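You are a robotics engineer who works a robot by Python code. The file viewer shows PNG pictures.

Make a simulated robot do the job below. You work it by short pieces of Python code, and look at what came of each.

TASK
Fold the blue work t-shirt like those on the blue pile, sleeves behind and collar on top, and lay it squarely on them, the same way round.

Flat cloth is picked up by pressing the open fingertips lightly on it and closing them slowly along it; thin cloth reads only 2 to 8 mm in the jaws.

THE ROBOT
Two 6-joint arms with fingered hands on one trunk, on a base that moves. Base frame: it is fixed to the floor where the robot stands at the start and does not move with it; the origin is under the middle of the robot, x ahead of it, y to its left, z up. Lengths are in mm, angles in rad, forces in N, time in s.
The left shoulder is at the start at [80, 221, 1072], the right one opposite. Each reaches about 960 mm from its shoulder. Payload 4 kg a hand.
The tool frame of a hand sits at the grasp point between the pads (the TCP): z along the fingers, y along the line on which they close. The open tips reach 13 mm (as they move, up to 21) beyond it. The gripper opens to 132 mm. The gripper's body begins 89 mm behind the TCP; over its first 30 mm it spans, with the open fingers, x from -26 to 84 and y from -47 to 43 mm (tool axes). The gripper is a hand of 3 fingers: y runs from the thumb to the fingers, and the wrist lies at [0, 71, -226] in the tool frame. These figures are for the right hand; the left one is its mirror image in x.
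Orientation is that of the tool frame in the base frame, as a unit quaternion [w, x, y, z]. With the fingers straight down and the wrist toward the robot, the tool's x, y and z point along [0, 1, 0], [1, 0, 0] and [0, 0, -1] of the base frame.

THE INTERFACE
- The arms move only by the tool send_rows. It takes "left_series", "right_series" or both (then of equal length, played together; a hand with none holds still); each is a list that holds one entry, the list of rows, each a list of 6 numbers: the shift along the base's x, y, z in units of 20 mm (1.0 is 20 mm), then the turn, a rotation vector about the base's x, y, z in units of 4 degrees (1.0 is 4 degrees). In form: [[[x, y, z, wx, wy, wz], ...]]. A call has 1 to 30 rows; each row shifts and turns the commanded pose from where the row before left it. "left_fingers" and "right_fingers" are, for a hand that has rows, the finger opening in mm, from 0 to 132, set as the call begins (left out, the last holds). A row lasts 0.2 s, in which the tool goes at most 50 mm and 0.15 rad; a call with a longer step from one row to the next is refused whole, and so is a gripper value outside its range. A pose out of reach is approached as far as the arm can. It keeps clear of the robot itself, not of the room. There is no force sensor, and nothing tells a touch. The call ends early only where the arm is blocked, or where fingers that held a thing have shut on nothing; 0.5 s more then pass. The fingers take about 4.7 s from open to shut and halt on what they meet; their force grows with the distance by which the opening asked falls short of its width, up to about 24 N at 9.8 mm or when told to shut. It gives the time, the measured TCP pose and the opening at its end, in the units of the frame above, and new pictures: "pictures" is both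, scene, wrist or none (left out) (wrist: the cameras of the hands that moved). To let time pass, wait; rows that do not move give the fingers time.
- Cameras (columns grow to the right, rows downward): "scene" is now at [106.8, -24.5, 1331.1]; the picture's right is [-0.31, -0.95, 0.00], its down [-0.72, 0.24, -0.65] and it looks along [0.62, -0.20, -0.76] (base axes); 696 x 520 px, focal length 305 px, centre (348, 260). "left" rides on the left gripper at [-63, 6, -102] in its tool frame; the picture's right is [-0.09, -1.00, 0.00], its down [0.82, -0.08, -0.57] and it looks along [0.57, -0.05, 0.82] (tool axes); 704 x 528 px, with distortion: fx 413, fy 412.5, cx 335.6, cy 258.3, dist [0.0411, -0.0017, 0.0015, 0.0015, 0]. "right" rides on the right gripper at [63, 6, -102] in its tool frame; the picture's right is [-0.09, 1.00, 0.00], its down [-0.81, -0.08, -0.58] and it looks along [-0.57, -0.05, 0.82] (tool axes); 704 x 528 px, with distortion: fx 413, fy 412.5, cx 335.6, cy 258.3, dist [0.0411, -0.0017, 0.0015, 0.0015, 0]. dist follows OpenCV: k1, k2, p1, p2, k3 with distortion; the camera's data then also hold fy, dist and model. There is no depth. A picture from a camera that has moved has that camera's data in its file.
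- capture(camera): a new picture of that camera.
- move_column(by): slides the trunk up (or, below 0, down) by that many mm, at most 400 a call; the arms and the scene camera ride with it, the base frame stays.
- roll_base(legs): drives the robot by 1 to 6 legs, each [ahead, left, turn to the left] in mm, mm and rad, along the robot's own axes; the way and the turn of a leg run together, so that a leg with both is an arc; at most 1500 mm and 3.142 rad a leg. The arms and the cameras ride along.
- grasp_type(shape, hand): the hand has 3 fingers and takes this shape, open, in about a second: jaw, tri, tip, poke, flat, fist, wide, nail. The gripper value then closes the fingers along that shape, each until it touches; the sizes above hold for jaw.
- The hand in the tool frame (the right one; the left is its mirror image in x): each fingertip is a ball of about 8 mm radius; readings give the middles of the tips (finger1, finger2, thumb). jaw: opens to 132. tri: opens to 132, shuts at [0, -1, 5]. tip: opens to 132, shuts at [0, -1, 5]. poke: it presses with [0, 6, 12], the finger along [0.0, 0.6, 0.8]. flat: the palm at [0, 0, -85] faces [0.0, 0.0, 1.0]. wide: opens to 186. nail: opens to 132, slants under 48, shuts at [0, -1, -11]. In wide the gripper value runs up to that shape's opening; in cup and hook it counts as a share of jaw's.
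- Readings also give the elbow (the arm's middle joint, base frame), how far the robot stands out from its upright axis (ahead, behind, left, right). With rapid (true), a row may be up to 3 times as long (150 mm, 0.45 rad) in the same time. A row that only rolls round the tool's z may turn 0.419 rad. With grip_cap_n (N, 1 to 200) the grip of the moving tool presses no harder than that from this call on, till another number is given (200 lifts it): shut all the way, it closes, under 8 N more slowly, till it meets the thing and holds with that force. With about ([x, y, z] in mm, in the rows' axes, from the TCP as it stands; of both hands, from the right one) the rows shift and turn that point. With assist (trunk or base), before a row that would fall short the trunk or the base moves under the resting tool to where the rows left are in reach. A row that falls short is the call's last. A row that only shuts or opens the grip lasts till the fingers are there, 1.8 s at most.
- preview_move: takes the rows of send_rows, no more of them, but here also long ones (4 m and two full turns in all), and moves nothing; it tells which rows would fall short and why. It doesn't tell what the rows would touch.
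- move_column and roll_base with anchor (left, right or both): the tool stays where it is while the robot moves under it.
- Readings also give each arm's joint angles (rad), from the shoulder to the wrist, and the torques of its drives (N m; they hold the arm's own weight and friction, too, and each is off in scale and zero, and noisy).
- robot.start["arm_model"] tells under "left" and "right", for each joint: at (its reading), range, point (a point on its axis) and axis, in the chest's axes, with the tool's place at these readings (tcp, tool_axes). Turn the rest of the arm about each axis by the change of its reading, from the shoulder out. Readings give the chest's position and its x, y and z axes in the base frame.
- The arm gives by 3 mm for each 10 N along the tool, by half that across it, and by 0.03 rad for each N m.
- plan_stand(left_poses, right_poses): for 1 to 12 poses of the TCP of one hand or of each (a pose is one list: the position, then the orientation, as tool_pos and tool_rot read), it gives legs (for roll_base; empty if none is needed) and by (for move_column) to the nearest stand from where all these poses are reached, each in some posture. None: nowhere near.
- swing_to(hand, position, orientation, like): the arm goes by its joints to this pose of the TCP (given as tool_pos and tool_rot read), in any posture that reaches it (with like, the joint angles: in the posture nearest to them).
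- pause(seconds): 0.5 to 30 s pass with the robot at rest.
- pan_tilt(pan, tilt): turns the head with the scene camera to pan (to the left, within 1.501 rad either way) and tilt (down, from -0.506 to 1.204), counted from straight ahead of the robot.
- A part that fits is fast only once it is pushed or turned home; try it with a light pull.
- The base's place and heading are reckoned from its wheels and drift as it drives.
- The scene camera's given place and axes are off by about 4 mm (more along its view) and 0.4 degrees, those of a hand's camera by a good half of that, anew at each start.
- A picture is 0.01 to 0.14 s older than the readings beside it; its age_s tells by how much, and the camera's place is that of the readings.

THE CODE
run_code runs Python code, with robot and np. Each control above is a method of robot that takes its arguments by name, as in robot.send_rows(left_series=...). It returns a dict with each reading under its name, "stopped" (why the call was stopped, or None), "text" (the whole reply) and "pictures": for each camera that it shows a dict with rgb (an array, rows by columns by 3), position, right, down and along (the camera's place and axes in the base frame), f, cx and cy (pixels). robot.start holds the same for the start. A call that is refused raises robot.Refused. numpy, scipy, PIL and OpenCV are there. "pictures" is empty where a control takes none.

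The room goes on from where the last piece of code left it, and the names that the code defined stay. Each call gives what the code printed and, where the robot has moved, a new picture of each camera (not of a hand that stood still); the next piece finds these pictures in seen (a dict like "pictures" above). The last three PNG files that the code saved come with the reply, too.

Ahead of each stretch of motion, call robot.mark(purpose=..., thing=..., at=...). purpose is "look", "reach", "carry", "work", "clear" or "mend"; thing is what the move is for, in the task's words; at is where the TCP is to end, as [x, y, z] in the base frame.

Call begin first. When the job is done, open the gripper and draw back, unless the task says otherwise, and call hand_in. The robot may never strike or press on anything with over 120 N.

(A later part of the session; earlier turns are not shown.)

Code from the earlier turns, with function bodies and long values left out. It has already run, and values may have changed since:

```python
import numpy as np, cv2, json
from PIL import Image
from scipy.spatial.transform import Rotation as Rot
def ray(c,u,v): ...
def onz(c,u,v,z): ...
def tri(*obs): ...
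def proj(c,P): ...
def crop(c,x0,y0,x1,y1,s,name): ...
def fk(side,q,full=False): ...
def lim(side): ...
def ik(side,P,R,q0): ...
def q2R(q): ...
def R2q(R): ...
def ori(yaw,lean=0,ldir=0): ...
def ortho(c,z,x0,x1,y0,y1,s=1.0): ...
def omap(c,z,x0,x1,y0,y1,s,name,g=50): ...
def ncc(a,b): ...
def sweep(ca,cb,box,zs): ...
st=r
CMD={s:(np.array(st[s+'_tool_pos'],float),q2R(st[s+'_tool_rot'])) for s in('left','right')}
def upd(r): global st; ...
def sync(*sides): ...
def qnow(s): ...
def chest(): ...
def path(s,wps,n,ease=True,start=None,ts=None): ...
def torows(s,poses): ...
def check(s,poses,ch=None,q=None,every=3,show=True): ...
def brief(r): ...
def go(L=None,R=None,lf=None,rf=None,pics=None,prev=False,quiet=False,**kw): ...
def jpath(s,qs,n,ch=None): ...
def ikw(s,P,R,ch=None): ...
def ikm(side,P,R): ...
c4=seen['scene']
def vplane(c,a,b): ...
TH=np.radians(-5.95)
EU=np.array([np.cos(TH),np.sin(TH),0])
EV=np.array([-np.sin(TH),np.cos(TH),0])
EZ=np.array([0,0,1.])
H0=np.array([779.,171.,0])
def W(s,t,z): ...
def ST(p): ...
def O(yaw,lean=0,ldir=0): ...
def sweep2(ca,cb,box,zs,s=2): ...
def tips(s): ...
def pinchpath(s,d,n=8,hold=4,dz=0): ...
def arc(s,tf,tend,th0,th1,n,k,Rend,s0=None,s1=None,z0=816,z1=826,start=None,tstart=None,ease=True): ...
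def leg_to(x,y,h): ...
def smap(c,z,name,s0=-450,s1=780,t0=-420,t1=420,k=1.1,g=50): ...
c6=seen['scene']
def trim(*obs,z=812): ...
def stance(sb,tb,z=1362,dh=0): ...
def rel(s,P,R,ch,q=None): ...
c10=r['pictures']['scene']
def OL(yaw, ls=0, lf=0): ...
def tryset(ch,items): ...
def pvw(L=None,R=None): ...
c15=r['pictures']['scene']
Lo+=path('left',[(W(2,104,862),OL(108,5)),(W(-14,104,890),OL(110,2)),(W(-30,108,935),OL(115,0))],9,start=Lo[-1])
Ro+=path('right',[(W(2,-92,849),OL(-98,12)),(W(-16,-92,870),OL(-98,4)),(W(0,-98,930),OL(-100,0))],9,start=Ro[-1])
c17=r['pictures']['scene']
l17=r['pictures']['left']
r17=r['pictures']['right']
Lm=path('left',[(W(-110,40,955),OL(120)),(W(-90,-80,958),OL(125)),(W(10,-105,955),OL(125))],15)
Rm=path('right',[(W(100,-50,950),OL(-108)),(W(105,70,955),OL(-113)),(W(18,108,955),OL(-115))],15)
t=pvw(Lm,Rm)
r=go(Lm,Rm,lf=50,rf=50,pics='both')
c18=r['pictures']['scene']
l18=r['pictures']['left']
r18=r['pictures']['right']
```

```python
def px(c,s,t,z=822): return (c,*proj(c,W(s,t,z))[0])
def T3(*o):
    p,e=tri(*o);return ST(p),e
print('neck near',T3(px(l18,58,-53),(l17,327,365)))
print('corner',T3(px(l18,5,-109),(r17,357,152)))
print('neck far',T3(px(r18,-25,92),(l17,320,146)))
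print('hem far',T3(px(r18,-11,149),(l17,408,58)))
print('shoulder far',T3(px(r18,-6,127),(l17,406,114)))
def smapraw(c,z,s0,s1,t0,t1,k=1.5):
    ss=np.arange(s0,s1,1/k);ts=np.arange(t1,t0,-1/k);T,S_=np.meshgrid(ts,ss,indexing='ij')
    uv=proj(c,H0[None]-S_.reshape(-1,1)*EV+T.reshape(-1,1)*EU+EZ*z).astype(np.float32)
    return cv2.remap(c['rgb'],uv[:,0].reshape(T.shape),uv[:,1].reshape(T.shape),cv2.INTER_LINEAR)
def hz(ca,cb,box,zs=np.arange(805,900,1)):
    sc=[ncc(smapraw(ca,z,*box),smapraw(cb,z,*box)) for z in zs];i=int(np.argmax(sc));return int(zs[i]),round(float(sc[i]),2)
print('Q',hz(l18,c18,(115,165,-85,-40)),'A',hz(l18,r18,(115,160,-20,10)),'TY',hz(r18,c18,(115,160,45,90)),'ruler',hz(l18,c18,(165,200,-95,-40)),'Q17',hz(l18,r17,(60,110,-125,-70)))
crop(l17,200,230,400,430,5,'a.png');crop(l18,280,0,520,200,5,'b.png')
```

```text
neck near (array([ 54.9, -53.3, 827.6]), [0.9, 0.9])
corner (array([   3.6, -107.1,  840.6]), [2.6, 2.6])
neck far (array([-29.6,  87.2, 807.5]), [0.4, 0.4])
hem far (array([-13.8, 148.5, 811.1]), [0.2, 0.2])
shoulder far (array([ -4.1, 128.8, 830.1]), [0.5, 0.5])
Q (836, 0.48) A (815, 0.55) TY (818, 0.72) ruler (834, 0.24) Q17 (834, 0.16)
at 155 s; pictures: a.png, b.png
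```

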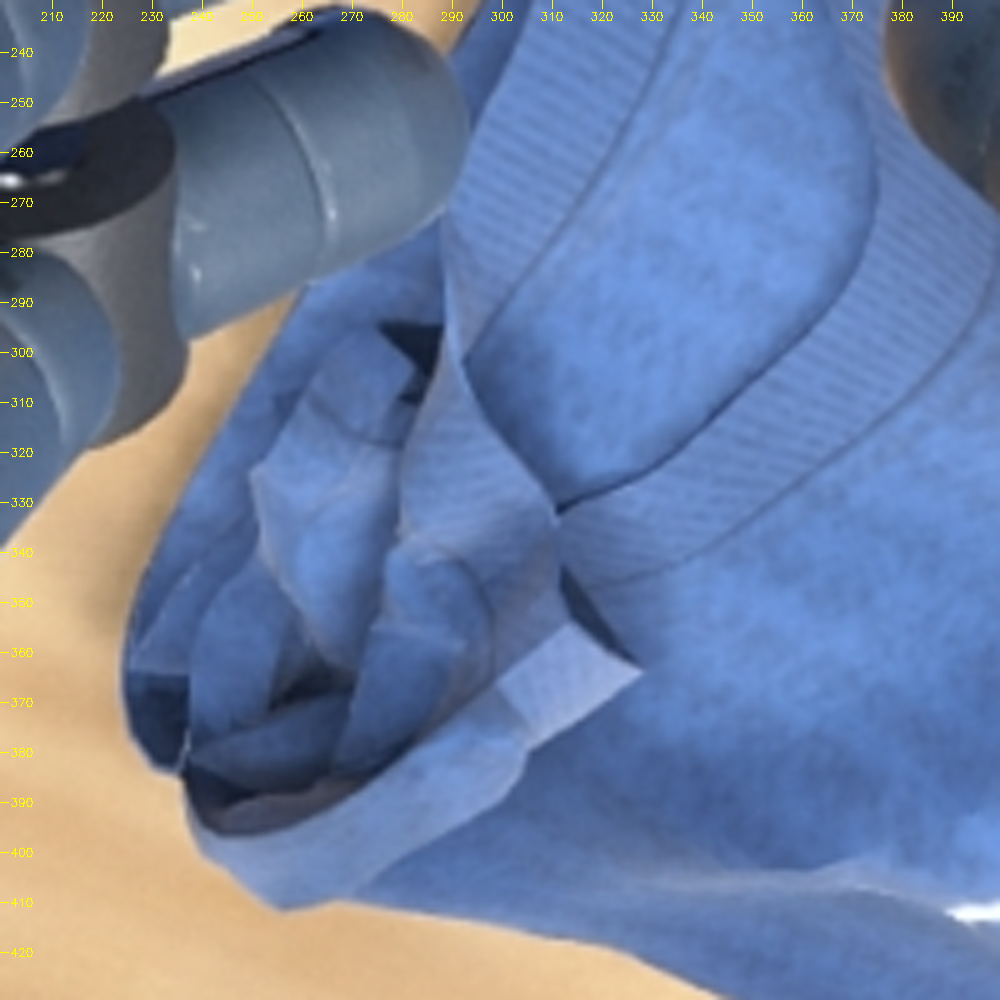

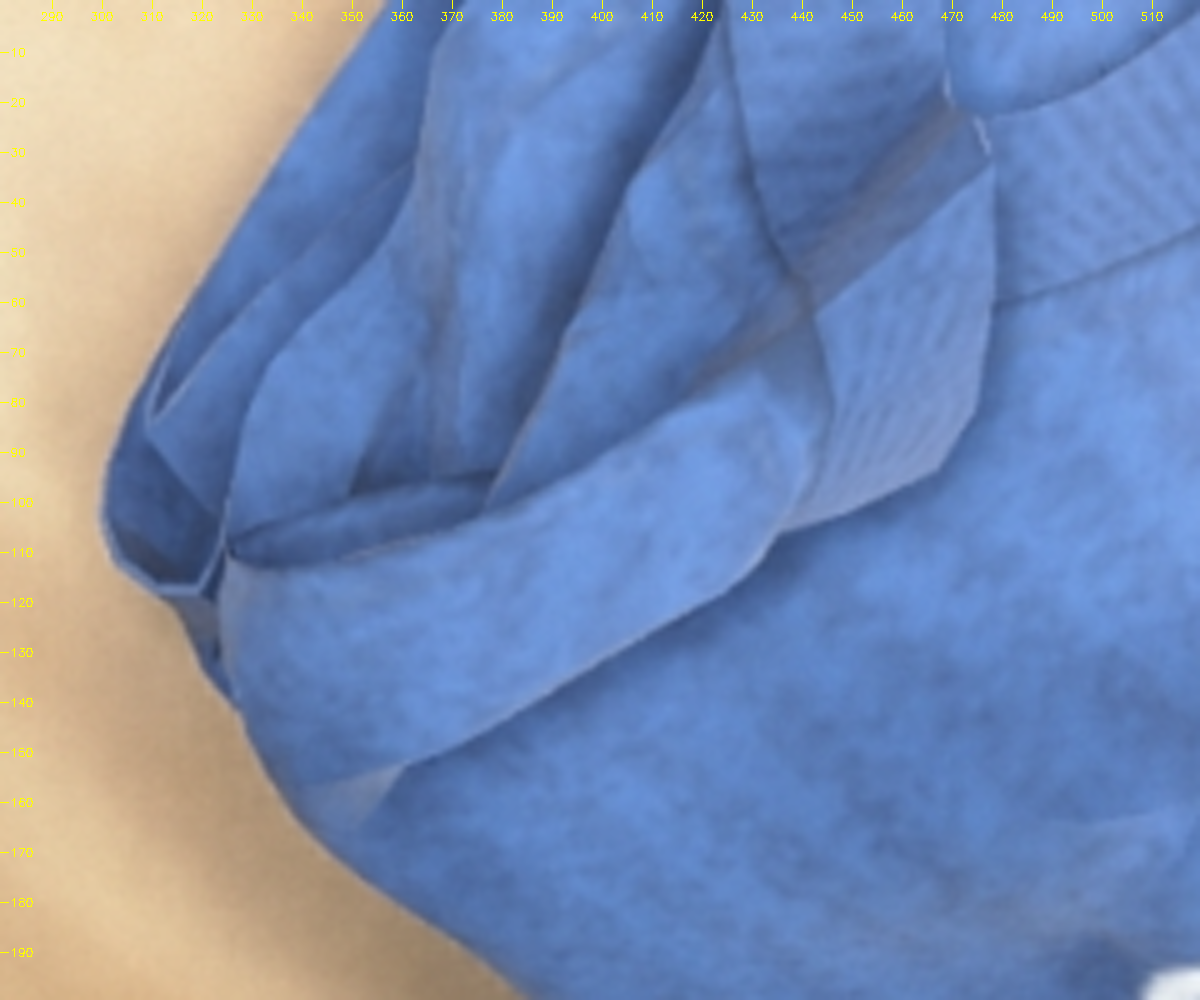

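```python
upd(robot.move_column(by=-82));sync();print(ST(CMD['left'][0]),ST(CMD['right'][0]))
Rb=O(122,26,122);th=np.array([0,-34.1,4.8])
def thumb_at(s,t,z,R=Rb): return (W(s,t,z)-R@th,R)
Lm=path('left',[thumb_at(66,-72,862,O(123,18,123)),thumb_at(76,-67,840),thumb_at(70,-67,829)],8)
Lm+=path('left',[thumb_at(30,-70,831),thumb_at(-28,-76,832)],9,start=Lm[-1])
Lm+=path('left',[thumb_at(-25,-76,862,O(128,15,128)),(W(5,-108,880),O(138))],8,start=Lm[-1])
o=check('left',Lm,every=6)
t=pvw(Lm);print(t);assert 'fall short' not in t
robot.mark(purpose="mend",thing="curled near shoulder of the blue t-shirt",at=[float(x) for x in Lm[16][0]])
r=go(Lm,pics='both');c19=r['pictures']['scene'];l19=r['pictures']['left'];r19=robot.capture(camera='right')['pictures']['right']
smap(l19,822,'b.png',s0=-80,s1=160,t0=-190,t1=0,k=4.5,g=20);smap(r19,822,'c.png',s0=-80,s1=160,t0=-20,t1=190,k=4.5,g=20);Image.fromarray(r19['rgb']).save('a.png')
```

```text
[   8.4 -105.8  874.5] [ 16.1 107.5 873.5]
l 0 [675. 169. 875.] [-0.34 -0.38  2.19  0.39 -1.28  2.5 ] err 0.0 elb [ 335.  368. 1057.] wr [ 644.  224. 1103.]
l 6 [692. 128. 857.] [-0.58 -0.05  1.87  0.1  -1.6   2.72] err 0.0 elb [ 443.  312. 1043.] wr [ 708.   97. 1091.]
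l 12 [694. 190. 851.] [-0.43 -0.14  1.94  0.13 -1.6   2.58] err 0.0 elb [ 415.  332. 1043.] wr [ 709.  158. 1084.]
l 18 [692. 232. 866.] [-0.27 -0.23  2.08  0.21 -1.58  2.48] err 0.0 elb [ 382.  342. 1046.] wr [ 699.  219. 1102.]
l 24 [671. 177. 880.] [-0.35 -0.43  2.24  0.27 -1.16  2.73] err 0.0 elb [ 316.  379. 1063.] wr [ 624.  230. 1106.]
left hand would fall short: row 6, 7 (row 6: the arm would meet the other arm; short by 7.0 mm and 0.035 rad; another posture of the arm reaches the last pose; with assist the robot looks for a place from which the rows are in reach)
Traceback (most recent call last):
  File "code62", line 9, in <module>
    t=pvw(Lm);print(t);assert 'fall short' not in t
                              ^^^^^^^^^^^^^^^^^^^^^
AssertionError
at 157 s; pictures: scene, right, left
```

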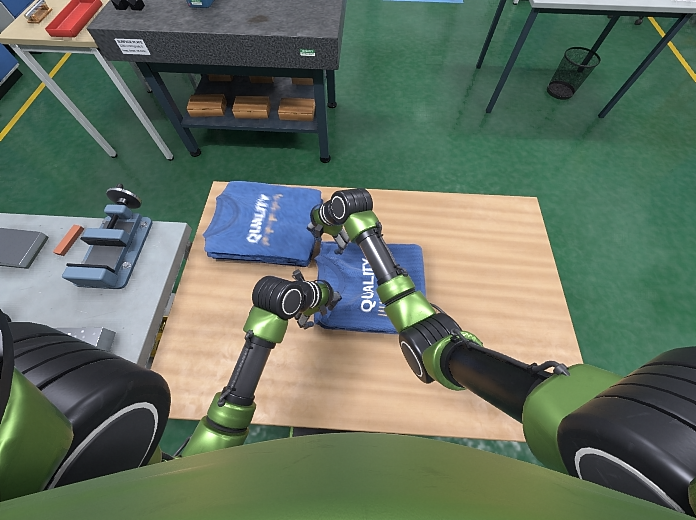

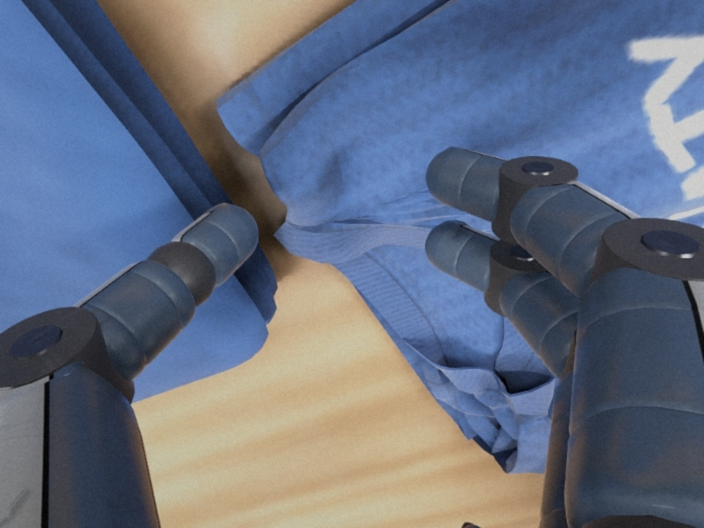

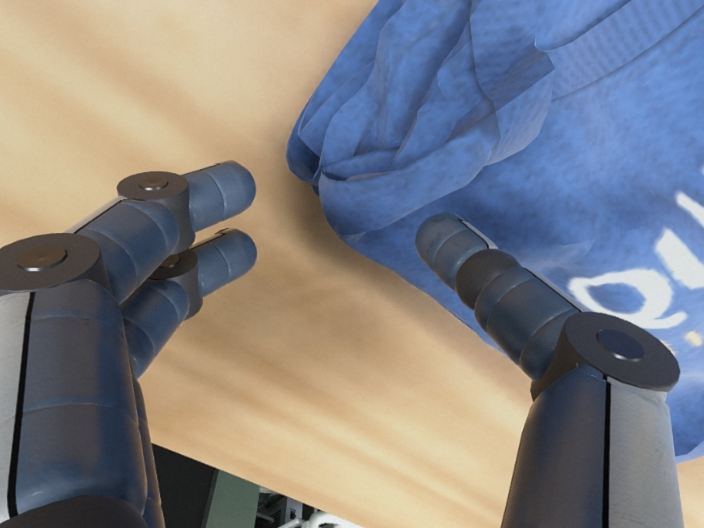

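```python
lA=seen['left'];rA=seen['right']
print('front by curl',hz(l18,lA,(62,95,-62,-25)),'Q',hz(l18,lA,(120,160,-80,-50)),'front far',hz(r18,rA,(20,80,90,125)))
Rb=O(129,19,129)
Lm=path('left',[thumb_at(66,-72,860,O(127,13,127)),thumb_at(74,-67,840,Rb),thumb_at(69,-67,829,Rb)],7)
Lm+=path('left',[thumb_at(30,-70,831,O(128,24,128)),thumb_at(-28,-76,832,O(128,24,128))],9,start=Lm[-1])
Lm+=path('left',[thumb_at(-25,-76,862,O(130,15,130)),(W(5,-108,880),O(138))],8,start=Lm[-1])
t=pvw(Lm);print(t);assert 'fall short' not in t
robot.mark(purpose="mend",thing="curled near shoulder of the blue t-shirt",at=[float(x) for x in Lm[15][0]])
r=go(Lm,pics='both');c19=r['pictures']['scene'];l19=r['pictures']['left'];r19=robot.capture(camera='right')['pictures']['right']
smap(l19,822,'b.png',s0=-80,s1=160,t0=-190,t1=0,k=4.5,g=20);smap(r19,822,'c.png',s0=-80,s1=160,t0=-20,t1=190,k=4.5,g=20);Image.fromarray(r19['rgb']).save('a.png')
```

```text
front by curl (820, 0.71) Q (836, 0.81) front far (816, 0.67)
every row is in reach
t 162.5 stopped None
  left [671.3, 176.8, 879.7] dev [ 0.2 -0.4 -0.3] rot dev 0.007 w 48.7 [[-12.5, 33.5, 4.7], [12.5, 32.7, 4.6], [0.1, -34.1, 4.8]] 
     q [-0.36, -0.433, 0.0, 2.239, 0.26, -1.164, 2.738] tau [-0.76, 2.3, 0.84, 8.27, 0.3, 0.51, -0.12]
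  right [884.4, 144.1, 873.0] dev [ 0.2  0.3 -0.5] rot dev 0.000 w 49.8 [[12.2, 33.0, 5.0], [-12.2, 32.9, 4.1], [0.2, -33.7, 4.1]] 
     q [-0.503, 0.339, 0.0, 1.403, 0.421, -1.178, 2.47] tau [-0.76, 16.33, -0.92, 7.71, 0.14, 0.39, 0.12]
at 162 s; pictures: scene, left, b.png, c.png, a.png
```

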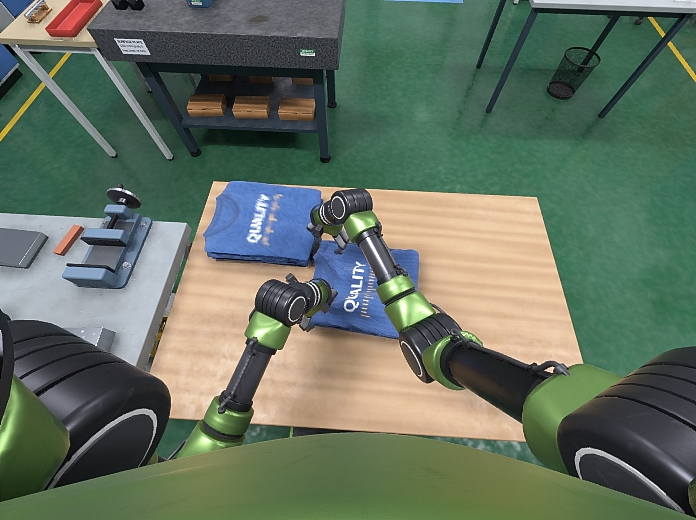

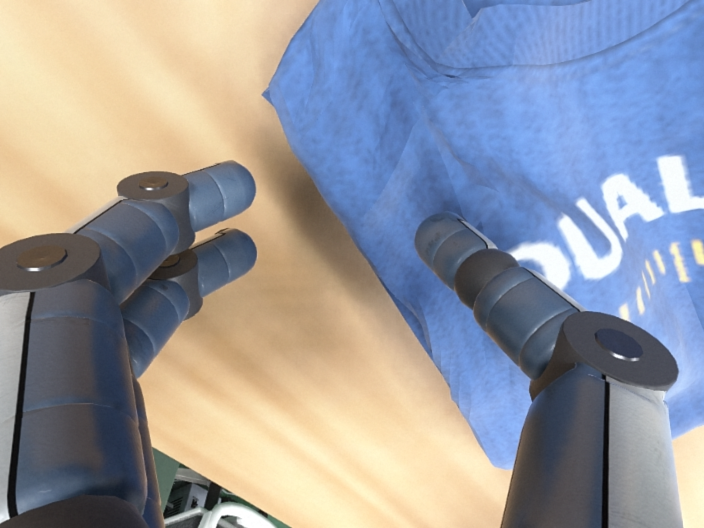

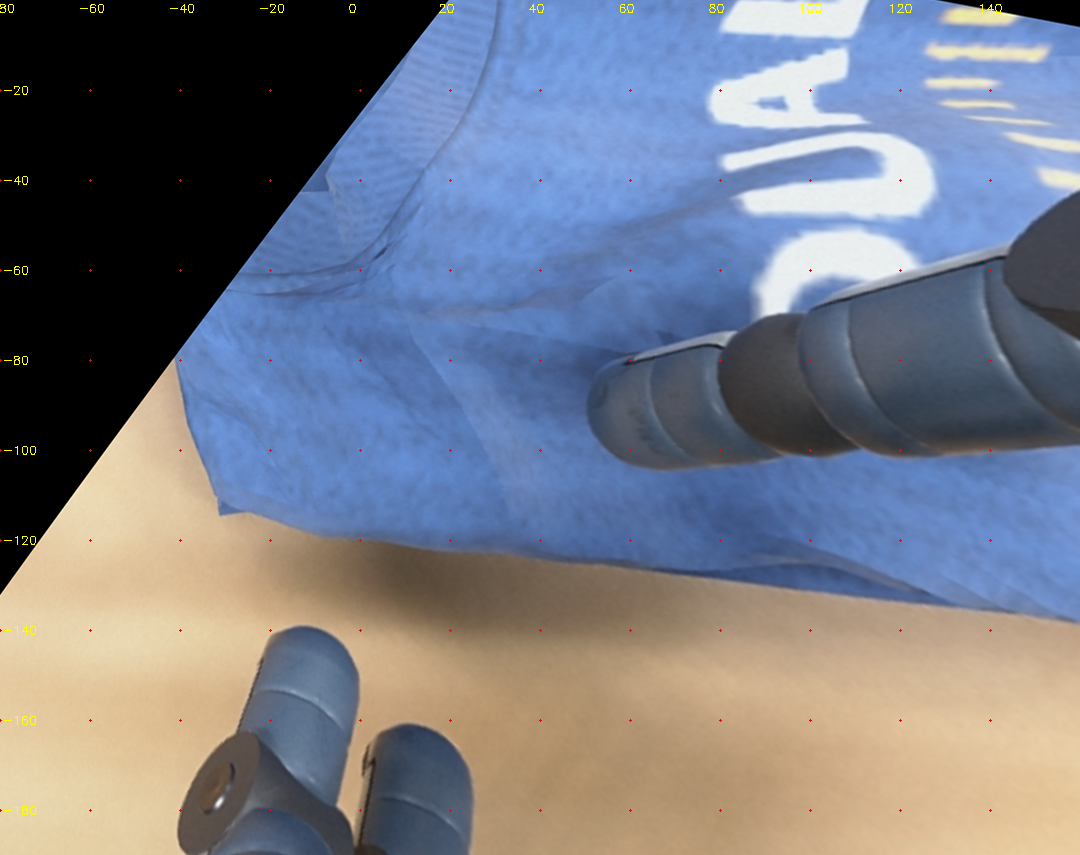

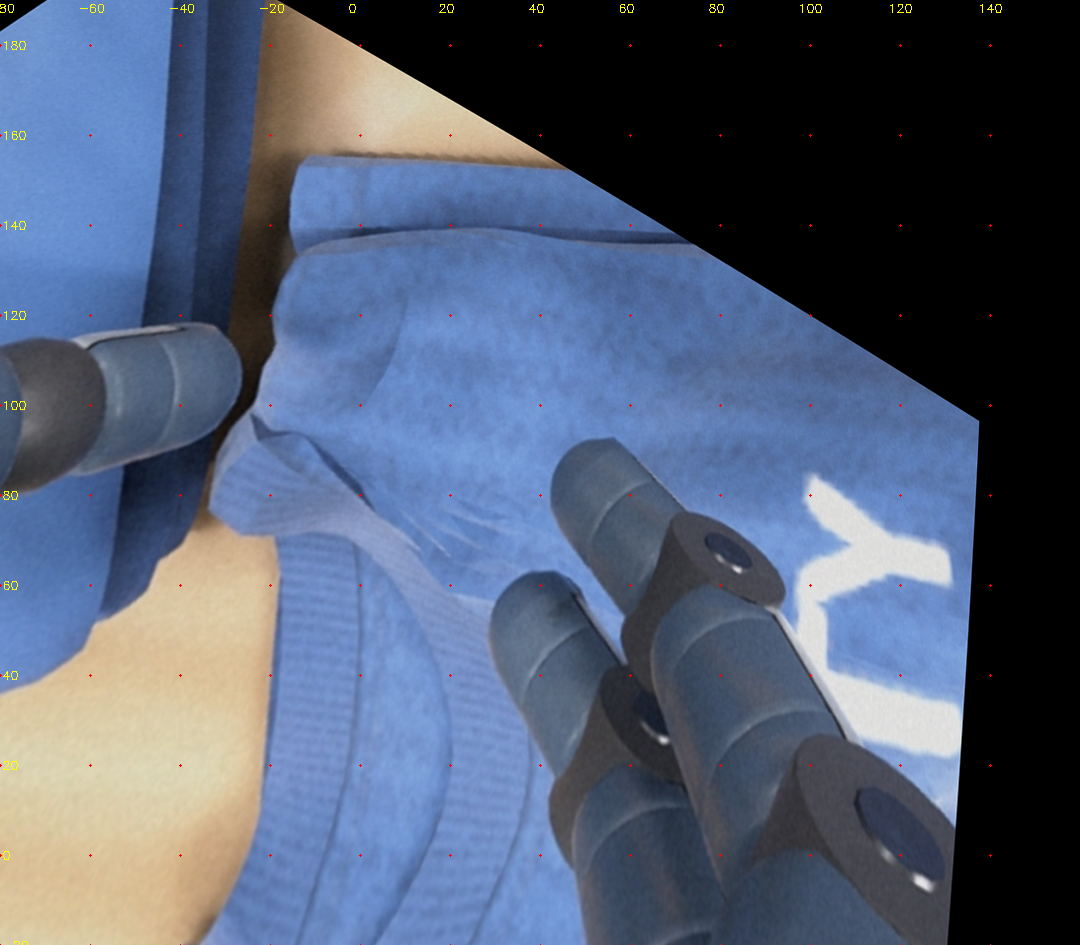

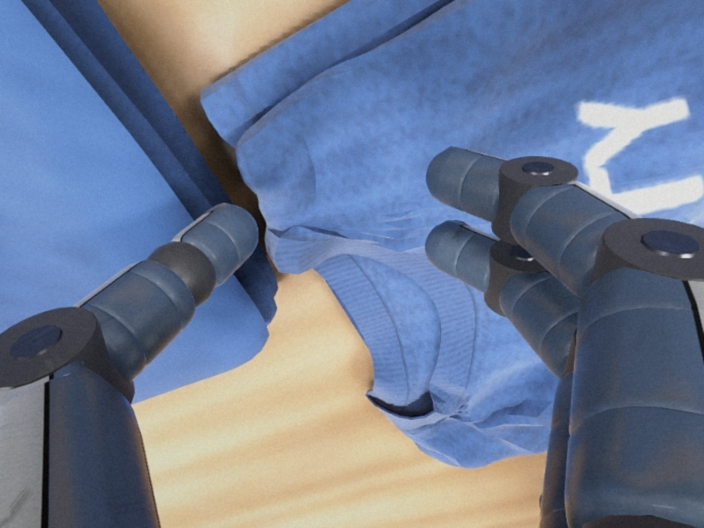

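```python
print('pile top',hz(c6,c19,(-260,-170,130,300)),hz(c10,c19,(-260,-190,130,300)),hz(c4,c19,(-260,-170,130,300)))
smap(c19,822,'a.png',s0=-120,s1=380,t0=-220,t1=220,k=2.2);smap(c15,860,'b.png',s0=-440,s1=20,t0=0,t1=400,k=2.4,g=20);smap(c6,860,'c.png',s0=-440,s1=20,t0=0,t1=400,k=2.4,g=20);
```

```text
pile top (849, 0.78) (859, 0.62) (844, 0.63)
at 162 s; pictures: a.png, b.png, c.png
```

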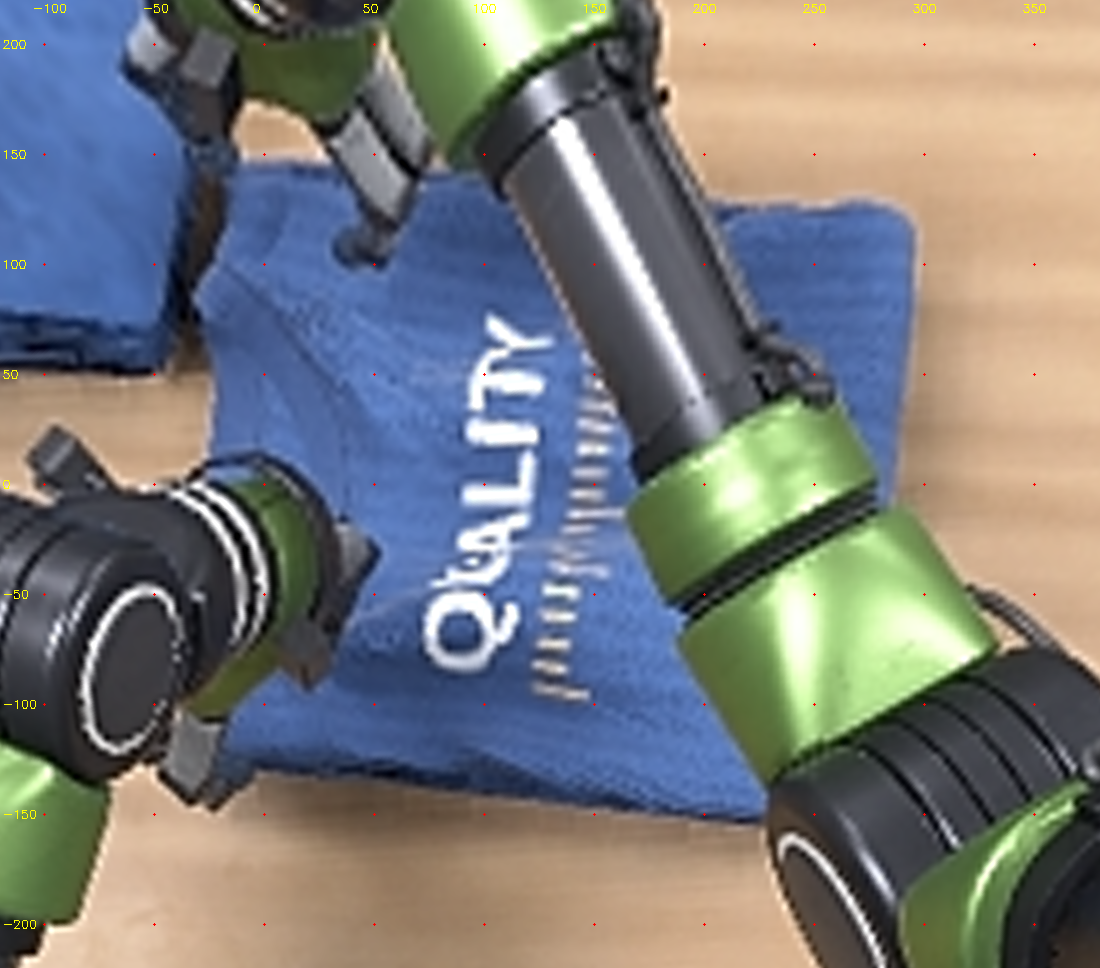

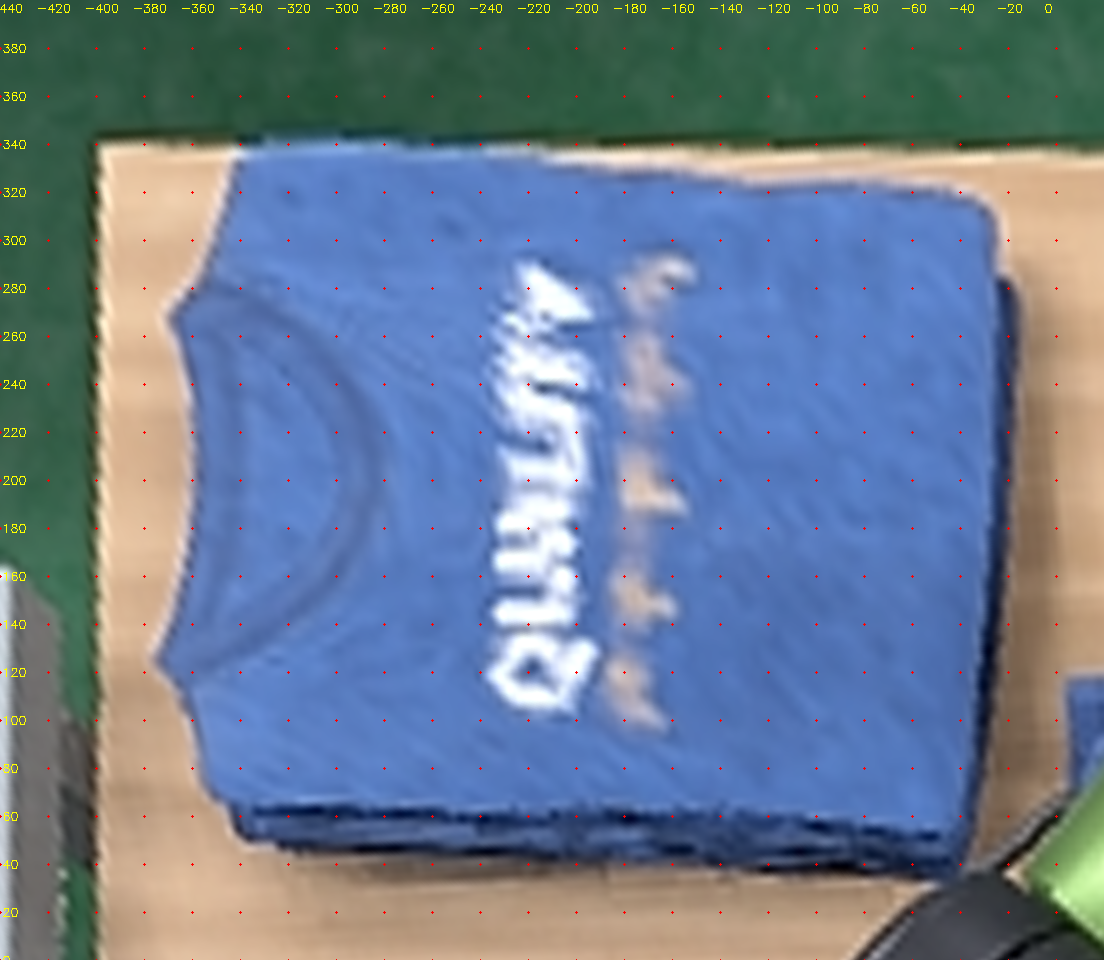

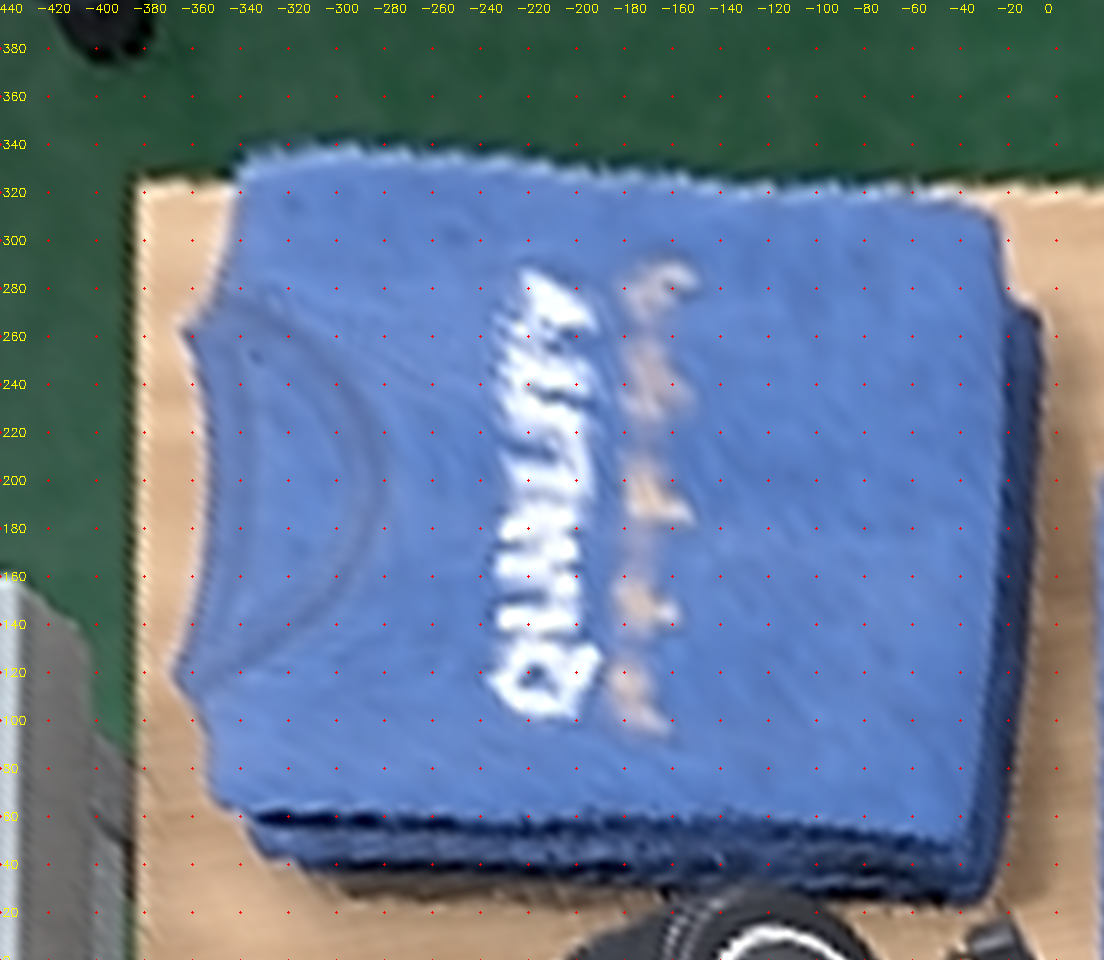

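```python
RL=O(138,9,138+180);RR=O(-137,9,-137)
Lm=path('left',[(W(9,-108,850),O(138,6,318)),(W(10,-108,817),RL)],9);Rm=path('right',[(W(29,136,858),O(-134,6,-134)),(W(29,137,817),RR)],9)
o=check('left',Lm,every=8)+check('right',Rm,every=8)
t=pvw(Lm,Rm);print(t);assert 'fall short' not in t
robot.mark(purpose="reach",thing="collar-end corners of the folded blue t-shirt",at=[float(x) for x in Rm[-1][0]])
r=go(Lm,Rm,lf=58,rf=58,pics='wrist');print([ST(p) for p in tips('left')],[ST(p) for p in tips('right')])
```

```text
l 0 [671. 176. 876.] [-0.35 -0.44  2.23  0.28 -1.13  2.72] err 0.0 elb [ 313.  380. 1065.] wr [ 621.  231. 1100.]
l 8 [671. 172. 817.] [-0.31 -0.52  2.07  0.46 -0.79  2.52] err 0.0 elb [ 287.  386. 1075.] wr [ 600.  250. 1029.]
r 0 [888. 141. 873.] [-0.5   0.35  1.38  0.4  -1.17  2.5 ] err 0.0 elb [ 536.  -50. 1081.] wr [ 852.   84. 1100.]
r 8 [912. 128. 817.] [-0.52  0.48  1.04  0.14 -1.    2.87] err 0.0 elb [ 574.  -30. 1105.] wr [ 885.  107. 1051.]
every row is in reach
t 164.8 stopped None
  left [670.1, 172.3, 820.0] dev [-0.4  0.1  3. ] rot dev 0.011 w 57.4 [[-11.7, 35.8, 5.4], [12.2, 36.1, 4.8], [0.1, -39.4, 4.2]] 
     q [-0.314, -0.515, 0.0, 2.075, 0.438, -0.81, 2.539] tau [-0.46, -0.32, 0.94, 4.7, -0.5, 0.36, -0.36]
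  right [912.0, 128.4, 819.2] dev [-0.3  0.4  2.2] rot dev 0.010 w 56.6 [[12.1, 37.1, 5.3], [-11.6, 36.7, 5.2], [-0.1, -37.2, 4.1]] 
     q [-0.518, 0.476, 0.0, 1.058, 0.138, -0.998, 2.866] tau [-0.99, 15.01, -1.08, 5.83, -0.14, 0.29, 0.11]
[array([ -21.9, -126.4,  809.5]), array([  -4.3, -142.6,  810. ]), array([ 36.6, -79. , 821.6])] [array([ 63. , 117.7, 819.5]), array([ 45.5, 101.8, 819.5]), array([  3.8, 163.1, 809.6])]
at 165 s; pictures: scene, right, left
```

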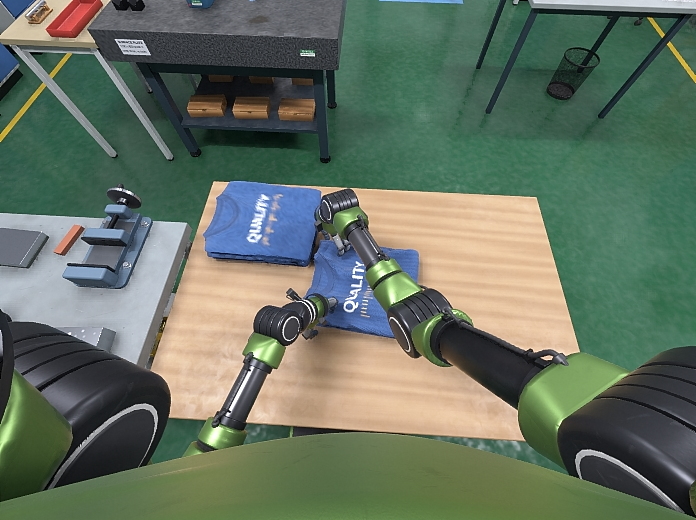

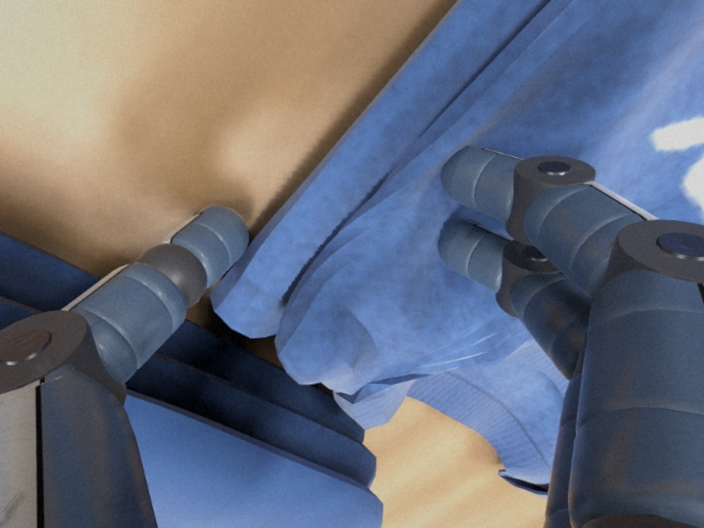

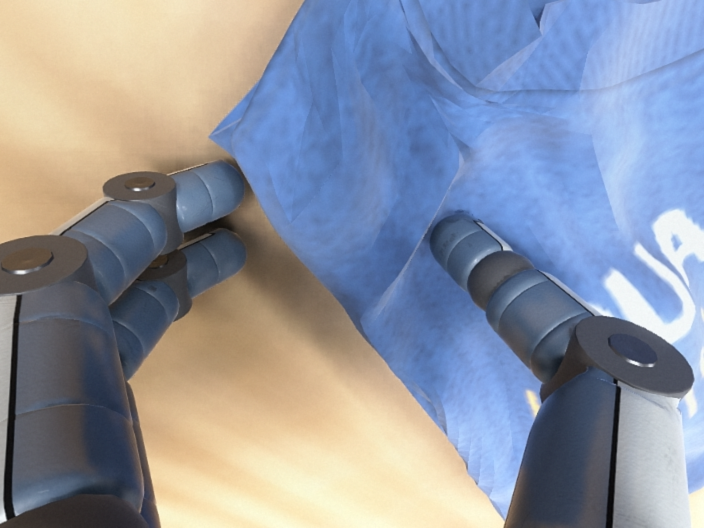

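```python
Lm=path('left',[(W(11,-88,815.5),O(138,15,318))],10,ease=False);Rm=path('right',[(W(28,117,815.5),O(-137,14,-137))],10,ease=False)
Lm+=[Lm[-1]]*3;Rm+=[Rm[-1]]*3
t=pvw(Lm,Rm);print(t);assert 'fall short' not in t
robot.mark(purpose="work",thing="pinch all layers of the folded blue t-shirt",at=[float(x) for x in Rm[-1][0]])
r=go(Lm,Rm,lf=0,rf=0,pics='wrist');print([ST(p) for p in tips('left')],[ST(p) for p in tips('right')])
```

```text
every row is in reach
t 168.1 stopped None
  left [690.3, 169.0, 818.1] dev [-0.  -0.2  2.6] rot dev 0.004 w 2.5 [[-12.3, 8.6, 5.9], [12.3, 3.8, 5.8], [0.2, -17.8, 5.2]] 
     q [-0.236, -0.515, 0.0, 2.03, 0.639, -0.721, 2.33] tau [-0.33, -0.47, 0.86, 5.91, 0.12, 0.34, -0.24]
  right [893.1, 130.9, 818.6] dev [ 0.6 -0.1  3.1] rot dev 0.006 w 3.9 [[11.3, 11.0, 5.9], [-13.0, 11.1, 5.7], [0.6, -9.1, 3.2]] 
     q [-0.546, 0.496, 0.0, 1.03, 0.094, -1.084, 2.915] tau [-1.69, 15.64, -1.0, 4.8, 0.37, 0.7, 0.31]
[array([ -2.5, -84.8, 810.2]), array([ 18.9, -97.8, 811.5]), array([ 23.7, -74.3, 817.7])] [array([ 44.6, 116.4, 815.6]), array([ 26.9,  99.9, 815.7]), array([ 23.1, 124. , 813.3])]
at 168 s; pictures: scene, right, left
```

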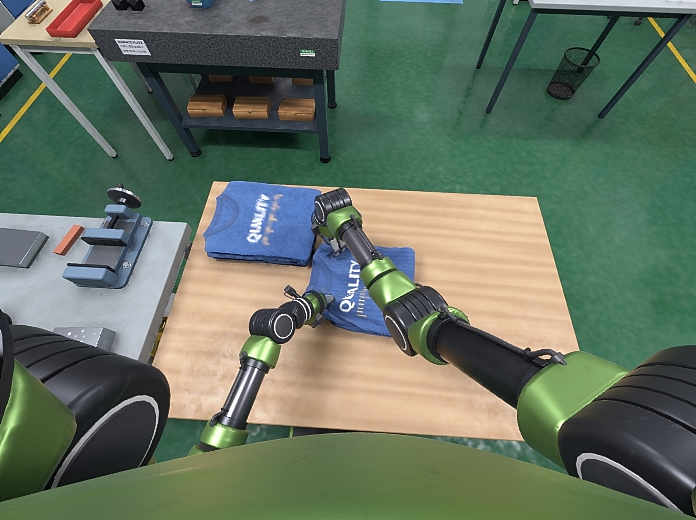

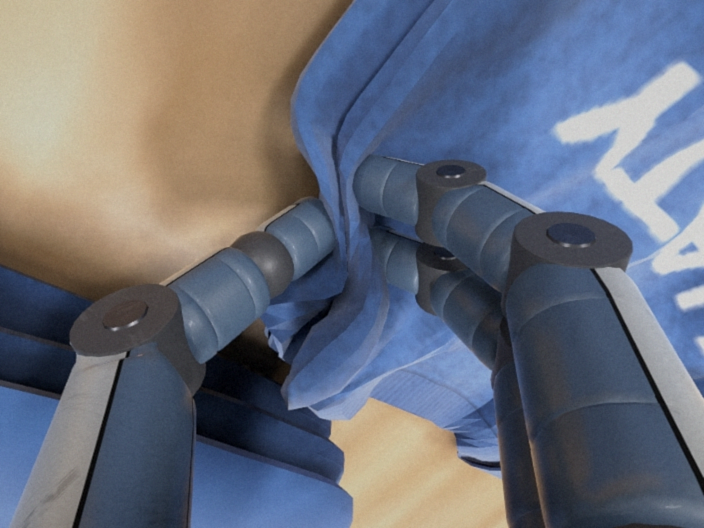

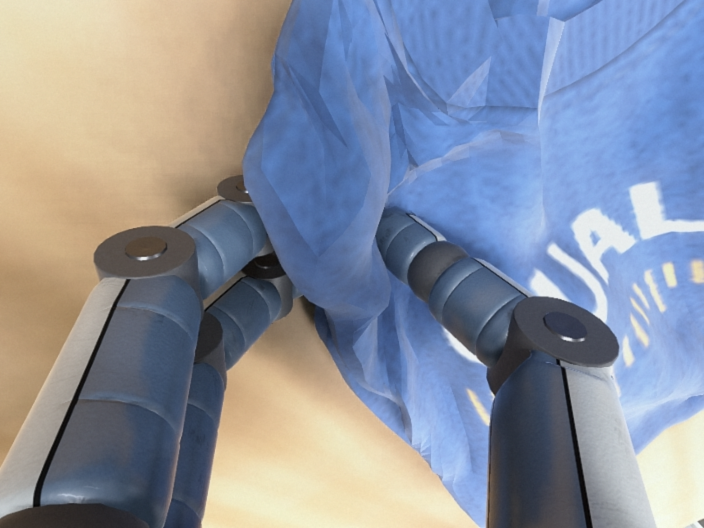

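```python
Lm=path('left',[(W(22,-88,850),O(137,13,318)),(W(40,-86,915),O(134,10,318))],8);Rm=path('right',[(W(38,117,850),O(-135,12,-137)),(W(54,119,915),O(-131,8,-137))],8)
t=pvw(Lm,Rm);print(t);assert 'fall short' not in t
robot.mark(purpose="carry",thing="folded blue t-shirt",at=[float(x) for x in Rm[-1][0]])
r=go(Lm,Rm,pics='both');crop(r['pictures']['scene'],260,190,440,350,6,'a.png')
```

```text
every row is in reach
t 173.5 stopped None
  left [689.1, 140.0, 914.6] dev [-0.2 -0.1 -0.4] rot dev 0.004 w 2.8 [[-12.3, 4.2, 4.9], [12.7, 1.7, 4.6], [-0.5, -16.8, 5.0]] 
     q [-0.386, -0.429, 0.0, 2.293, 0.358, -1.065, 2.674] tau [-0.75, 1.98, 0.83, 9.02, 0.31, 0.59, -0.08]
  right [891.1, 104.4, 915.2] dev [-0.7 -0.6  0.2] rot dev 0.007 w 3.4 [[11.3, 11.0, 5.9], [-12.1, 9.6, 5.0], [0.6, -9.1, 3.2]] 
     q [-0.478, 0.391, 0.0, 1.473, 0.206, -1.346, 2.779] tau [-0.64, 16.72, -1.48, 7.74, -0.02, 0.42, 0.15]
at 174 s; pictures: scene, right, left, a.png
```

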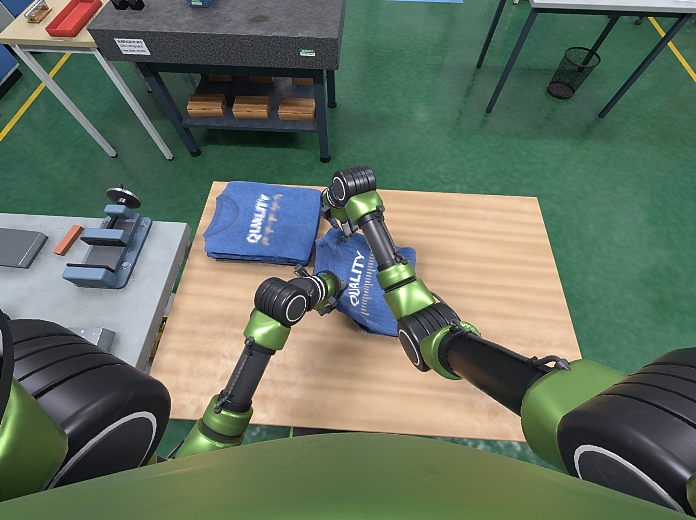

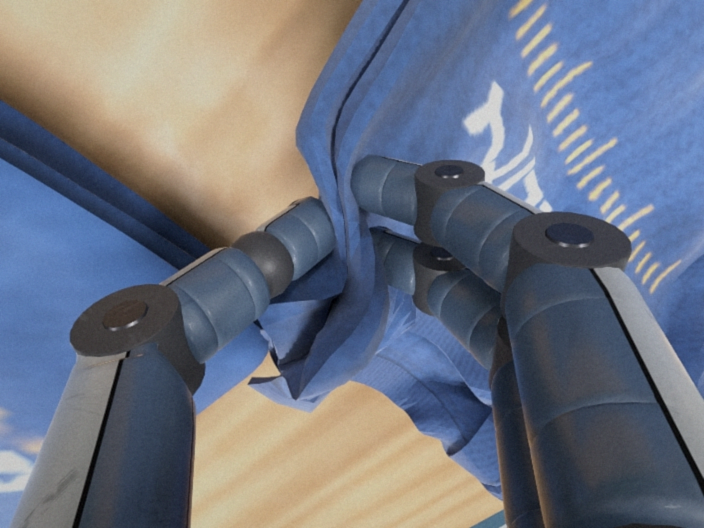

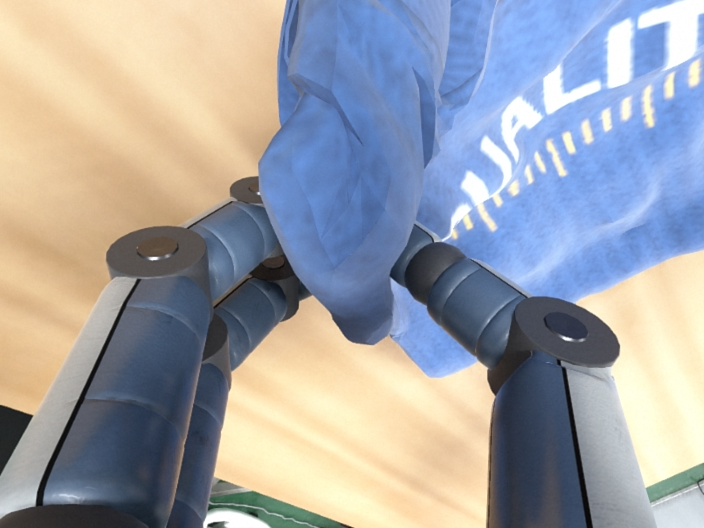

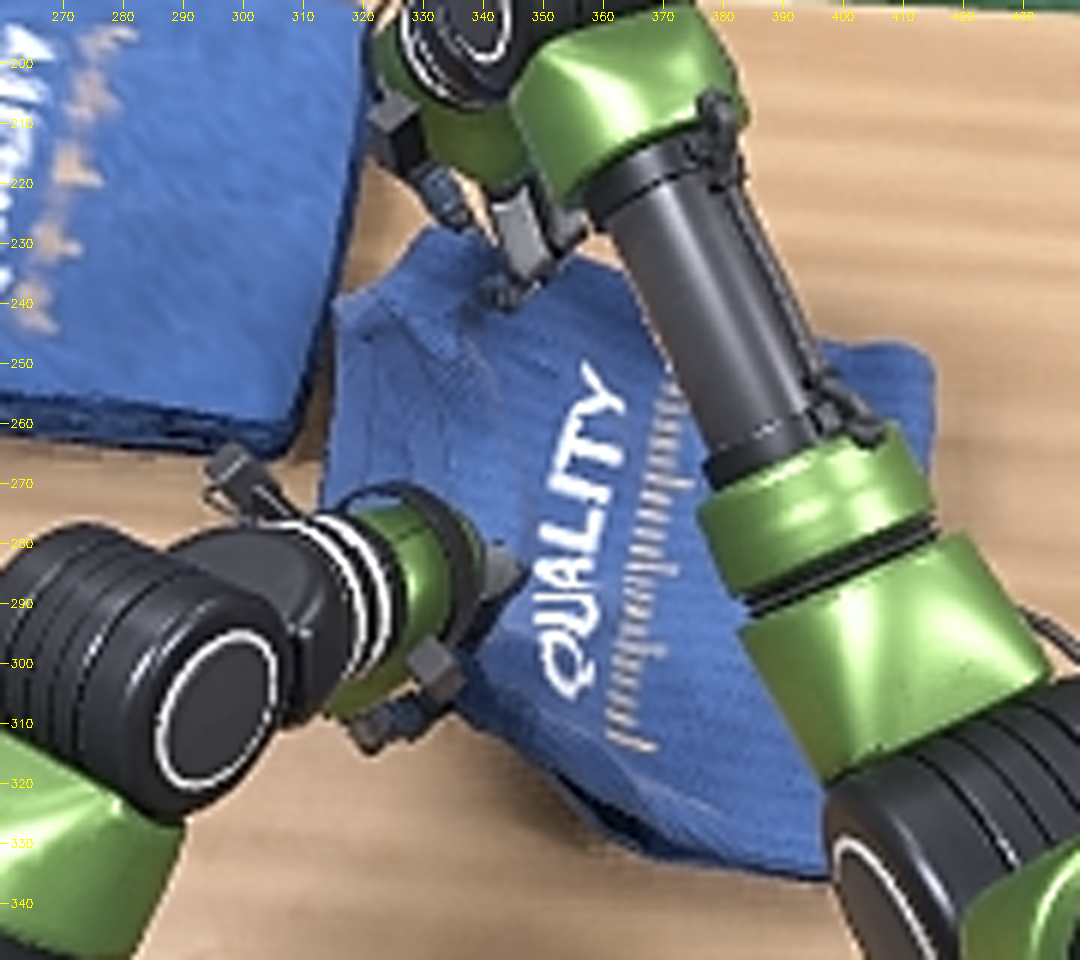

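```python
print(ST(CMD['left'][0]),ST(CMD['right'][0]),ST(st['chest position']),st['time'])
def OX(yaw,scoop,ls=0,lf=0):
    m=np.hypot(ls,lf);R=O(yaw,abs(scoop),yaw+(180 if scoop>0 else 0))
    if m>0:
        a=np.radians(np.degrees(np.arctan2(-ls,lf)))+TH;d=np.array([np.cos(a),np.sin(a),0]);R=Rot.from_rotvec(np.cross([0,0,-1.],d)*np.radians(m)).as_matrix()@R
    return R
zc=st['chest position'][2]
topL=(W(22,94,1110),OX(122,6,0,4));topR=(W(33,303,1110),OX(-128,-3,0,10))
for ch,n in ((chest(),'now'),(stance(10,-415,zc,4),'mid'),(stance(-80,-390,zc,8),'new')):
    print(n);tryset(ch,[('left',*topL),('right',*topR)])
ch=stance(-80,-390,zc,8)
print('lay');tryset(ch,[('left',W(-170,94,1010),OX(130,8,5,0)),('right',W(-157,303,1010),OX(-128,-3,3,10)),('left',W(-298,94,892),OX(135,10,5,0))]+[('right',W(-282,304,892),OX(y,0,ls,lf)) for y,ls,lf in((-128,0,0),(-128,0,8),(-125,-5,10),(-120,0,12))])
```

```text
[ 40. -86. 915.] [ 54. 119. 915.] [ 104.4 -442.5 1419.4] 173.5
now
   l [  22.   94. 1110.] [-0.15  0.33  2.14  0.58 -1.78  2.59] err 0.0 elb [ 235.  197. -342.] wrist [ -58.   29. 1323.]
   r [  33.  303. 1110.] [-0.39  0.89  1.13  0.26 -1.3   2.61] err 0.0 elb [ 371. -101. -205.] wrist [  79.  228. 1329.]
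mid
   l [  22.   94. 1110.] [-0.46  0.36  2.1   0.41 -1.69  2.71] err 0.0 elb [ 228.  146. -337.] wrist [ -58.   29. 1323.]
   r [  33.  303. 1110.] [-0.19  0.7   1.51  0.34 -1.51  2.55] err 0.0 elb [ 344. -170. -262.] wrist [  79.  228. 1329.]
new
   l [  22.   94. 1110.] [-0.73  0.43  1.97  0.27 -1.6   2.82] err 0.0 elb [ 221.   93. -324.] wrist [ -58.   29. 1323.]
   r [  33.  303. 1110.] [ 0.04  0.57  1.74  0.44 -1.66  2.47] err 0.0 elb [ 313. -231. -294.] wrist [  79.  228. 1329.]
lay
   l [-170.   94. 1010.] [-0.26  0.09  2.09  0.6  -1.48  2.58] err 0.0 elb [ 149.  202. -369.] wrist [-266.   29. 1216.]
   r [-157.  303. 1010.] [-0.32  0.58  1.4   0.17 -1.28  2.65] err 0.0 elb [ 305. -146. -291.] wrist [-122.  227. 1231.]
   l [-298.   94.  892.] [ 0.09 -0.02  1.85  0.81 -1.34  2.17] err 0.0 elb [ 108.  223. -375.] wrist [-393.   17. 1094.]
   r [-282.  304.  892.] [-0.44  0.91  0.47  0.31 -0.74  2.65] err 0.0 elb [ 367.  -85. -201.] wrist [-226.  260. 1118.]
   r [-282.  304.  892.] [-0.47  0.75  0.75  0.2  -0.73  2.7 ] err 0.0 elb [ 332.  -94. -248.] wrist [-226.  230. 1109.]
   r [-282.  304.  892.] [-0.44  0.68  0.84  0.35 -0.71  2.56] err 0.0 elb [ 319. -107. -266.] wrist [-205.  225. 1101.]
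   r [-282.  304.  892.] [-0.47  0.71  0.81  0.28 -0.74  2.5 ] err 0.0 elb [ 323.  -98. -259.] wrist [-221.  222. 1105.]
at 174 s; pictures: none, as the robot has not moved
```

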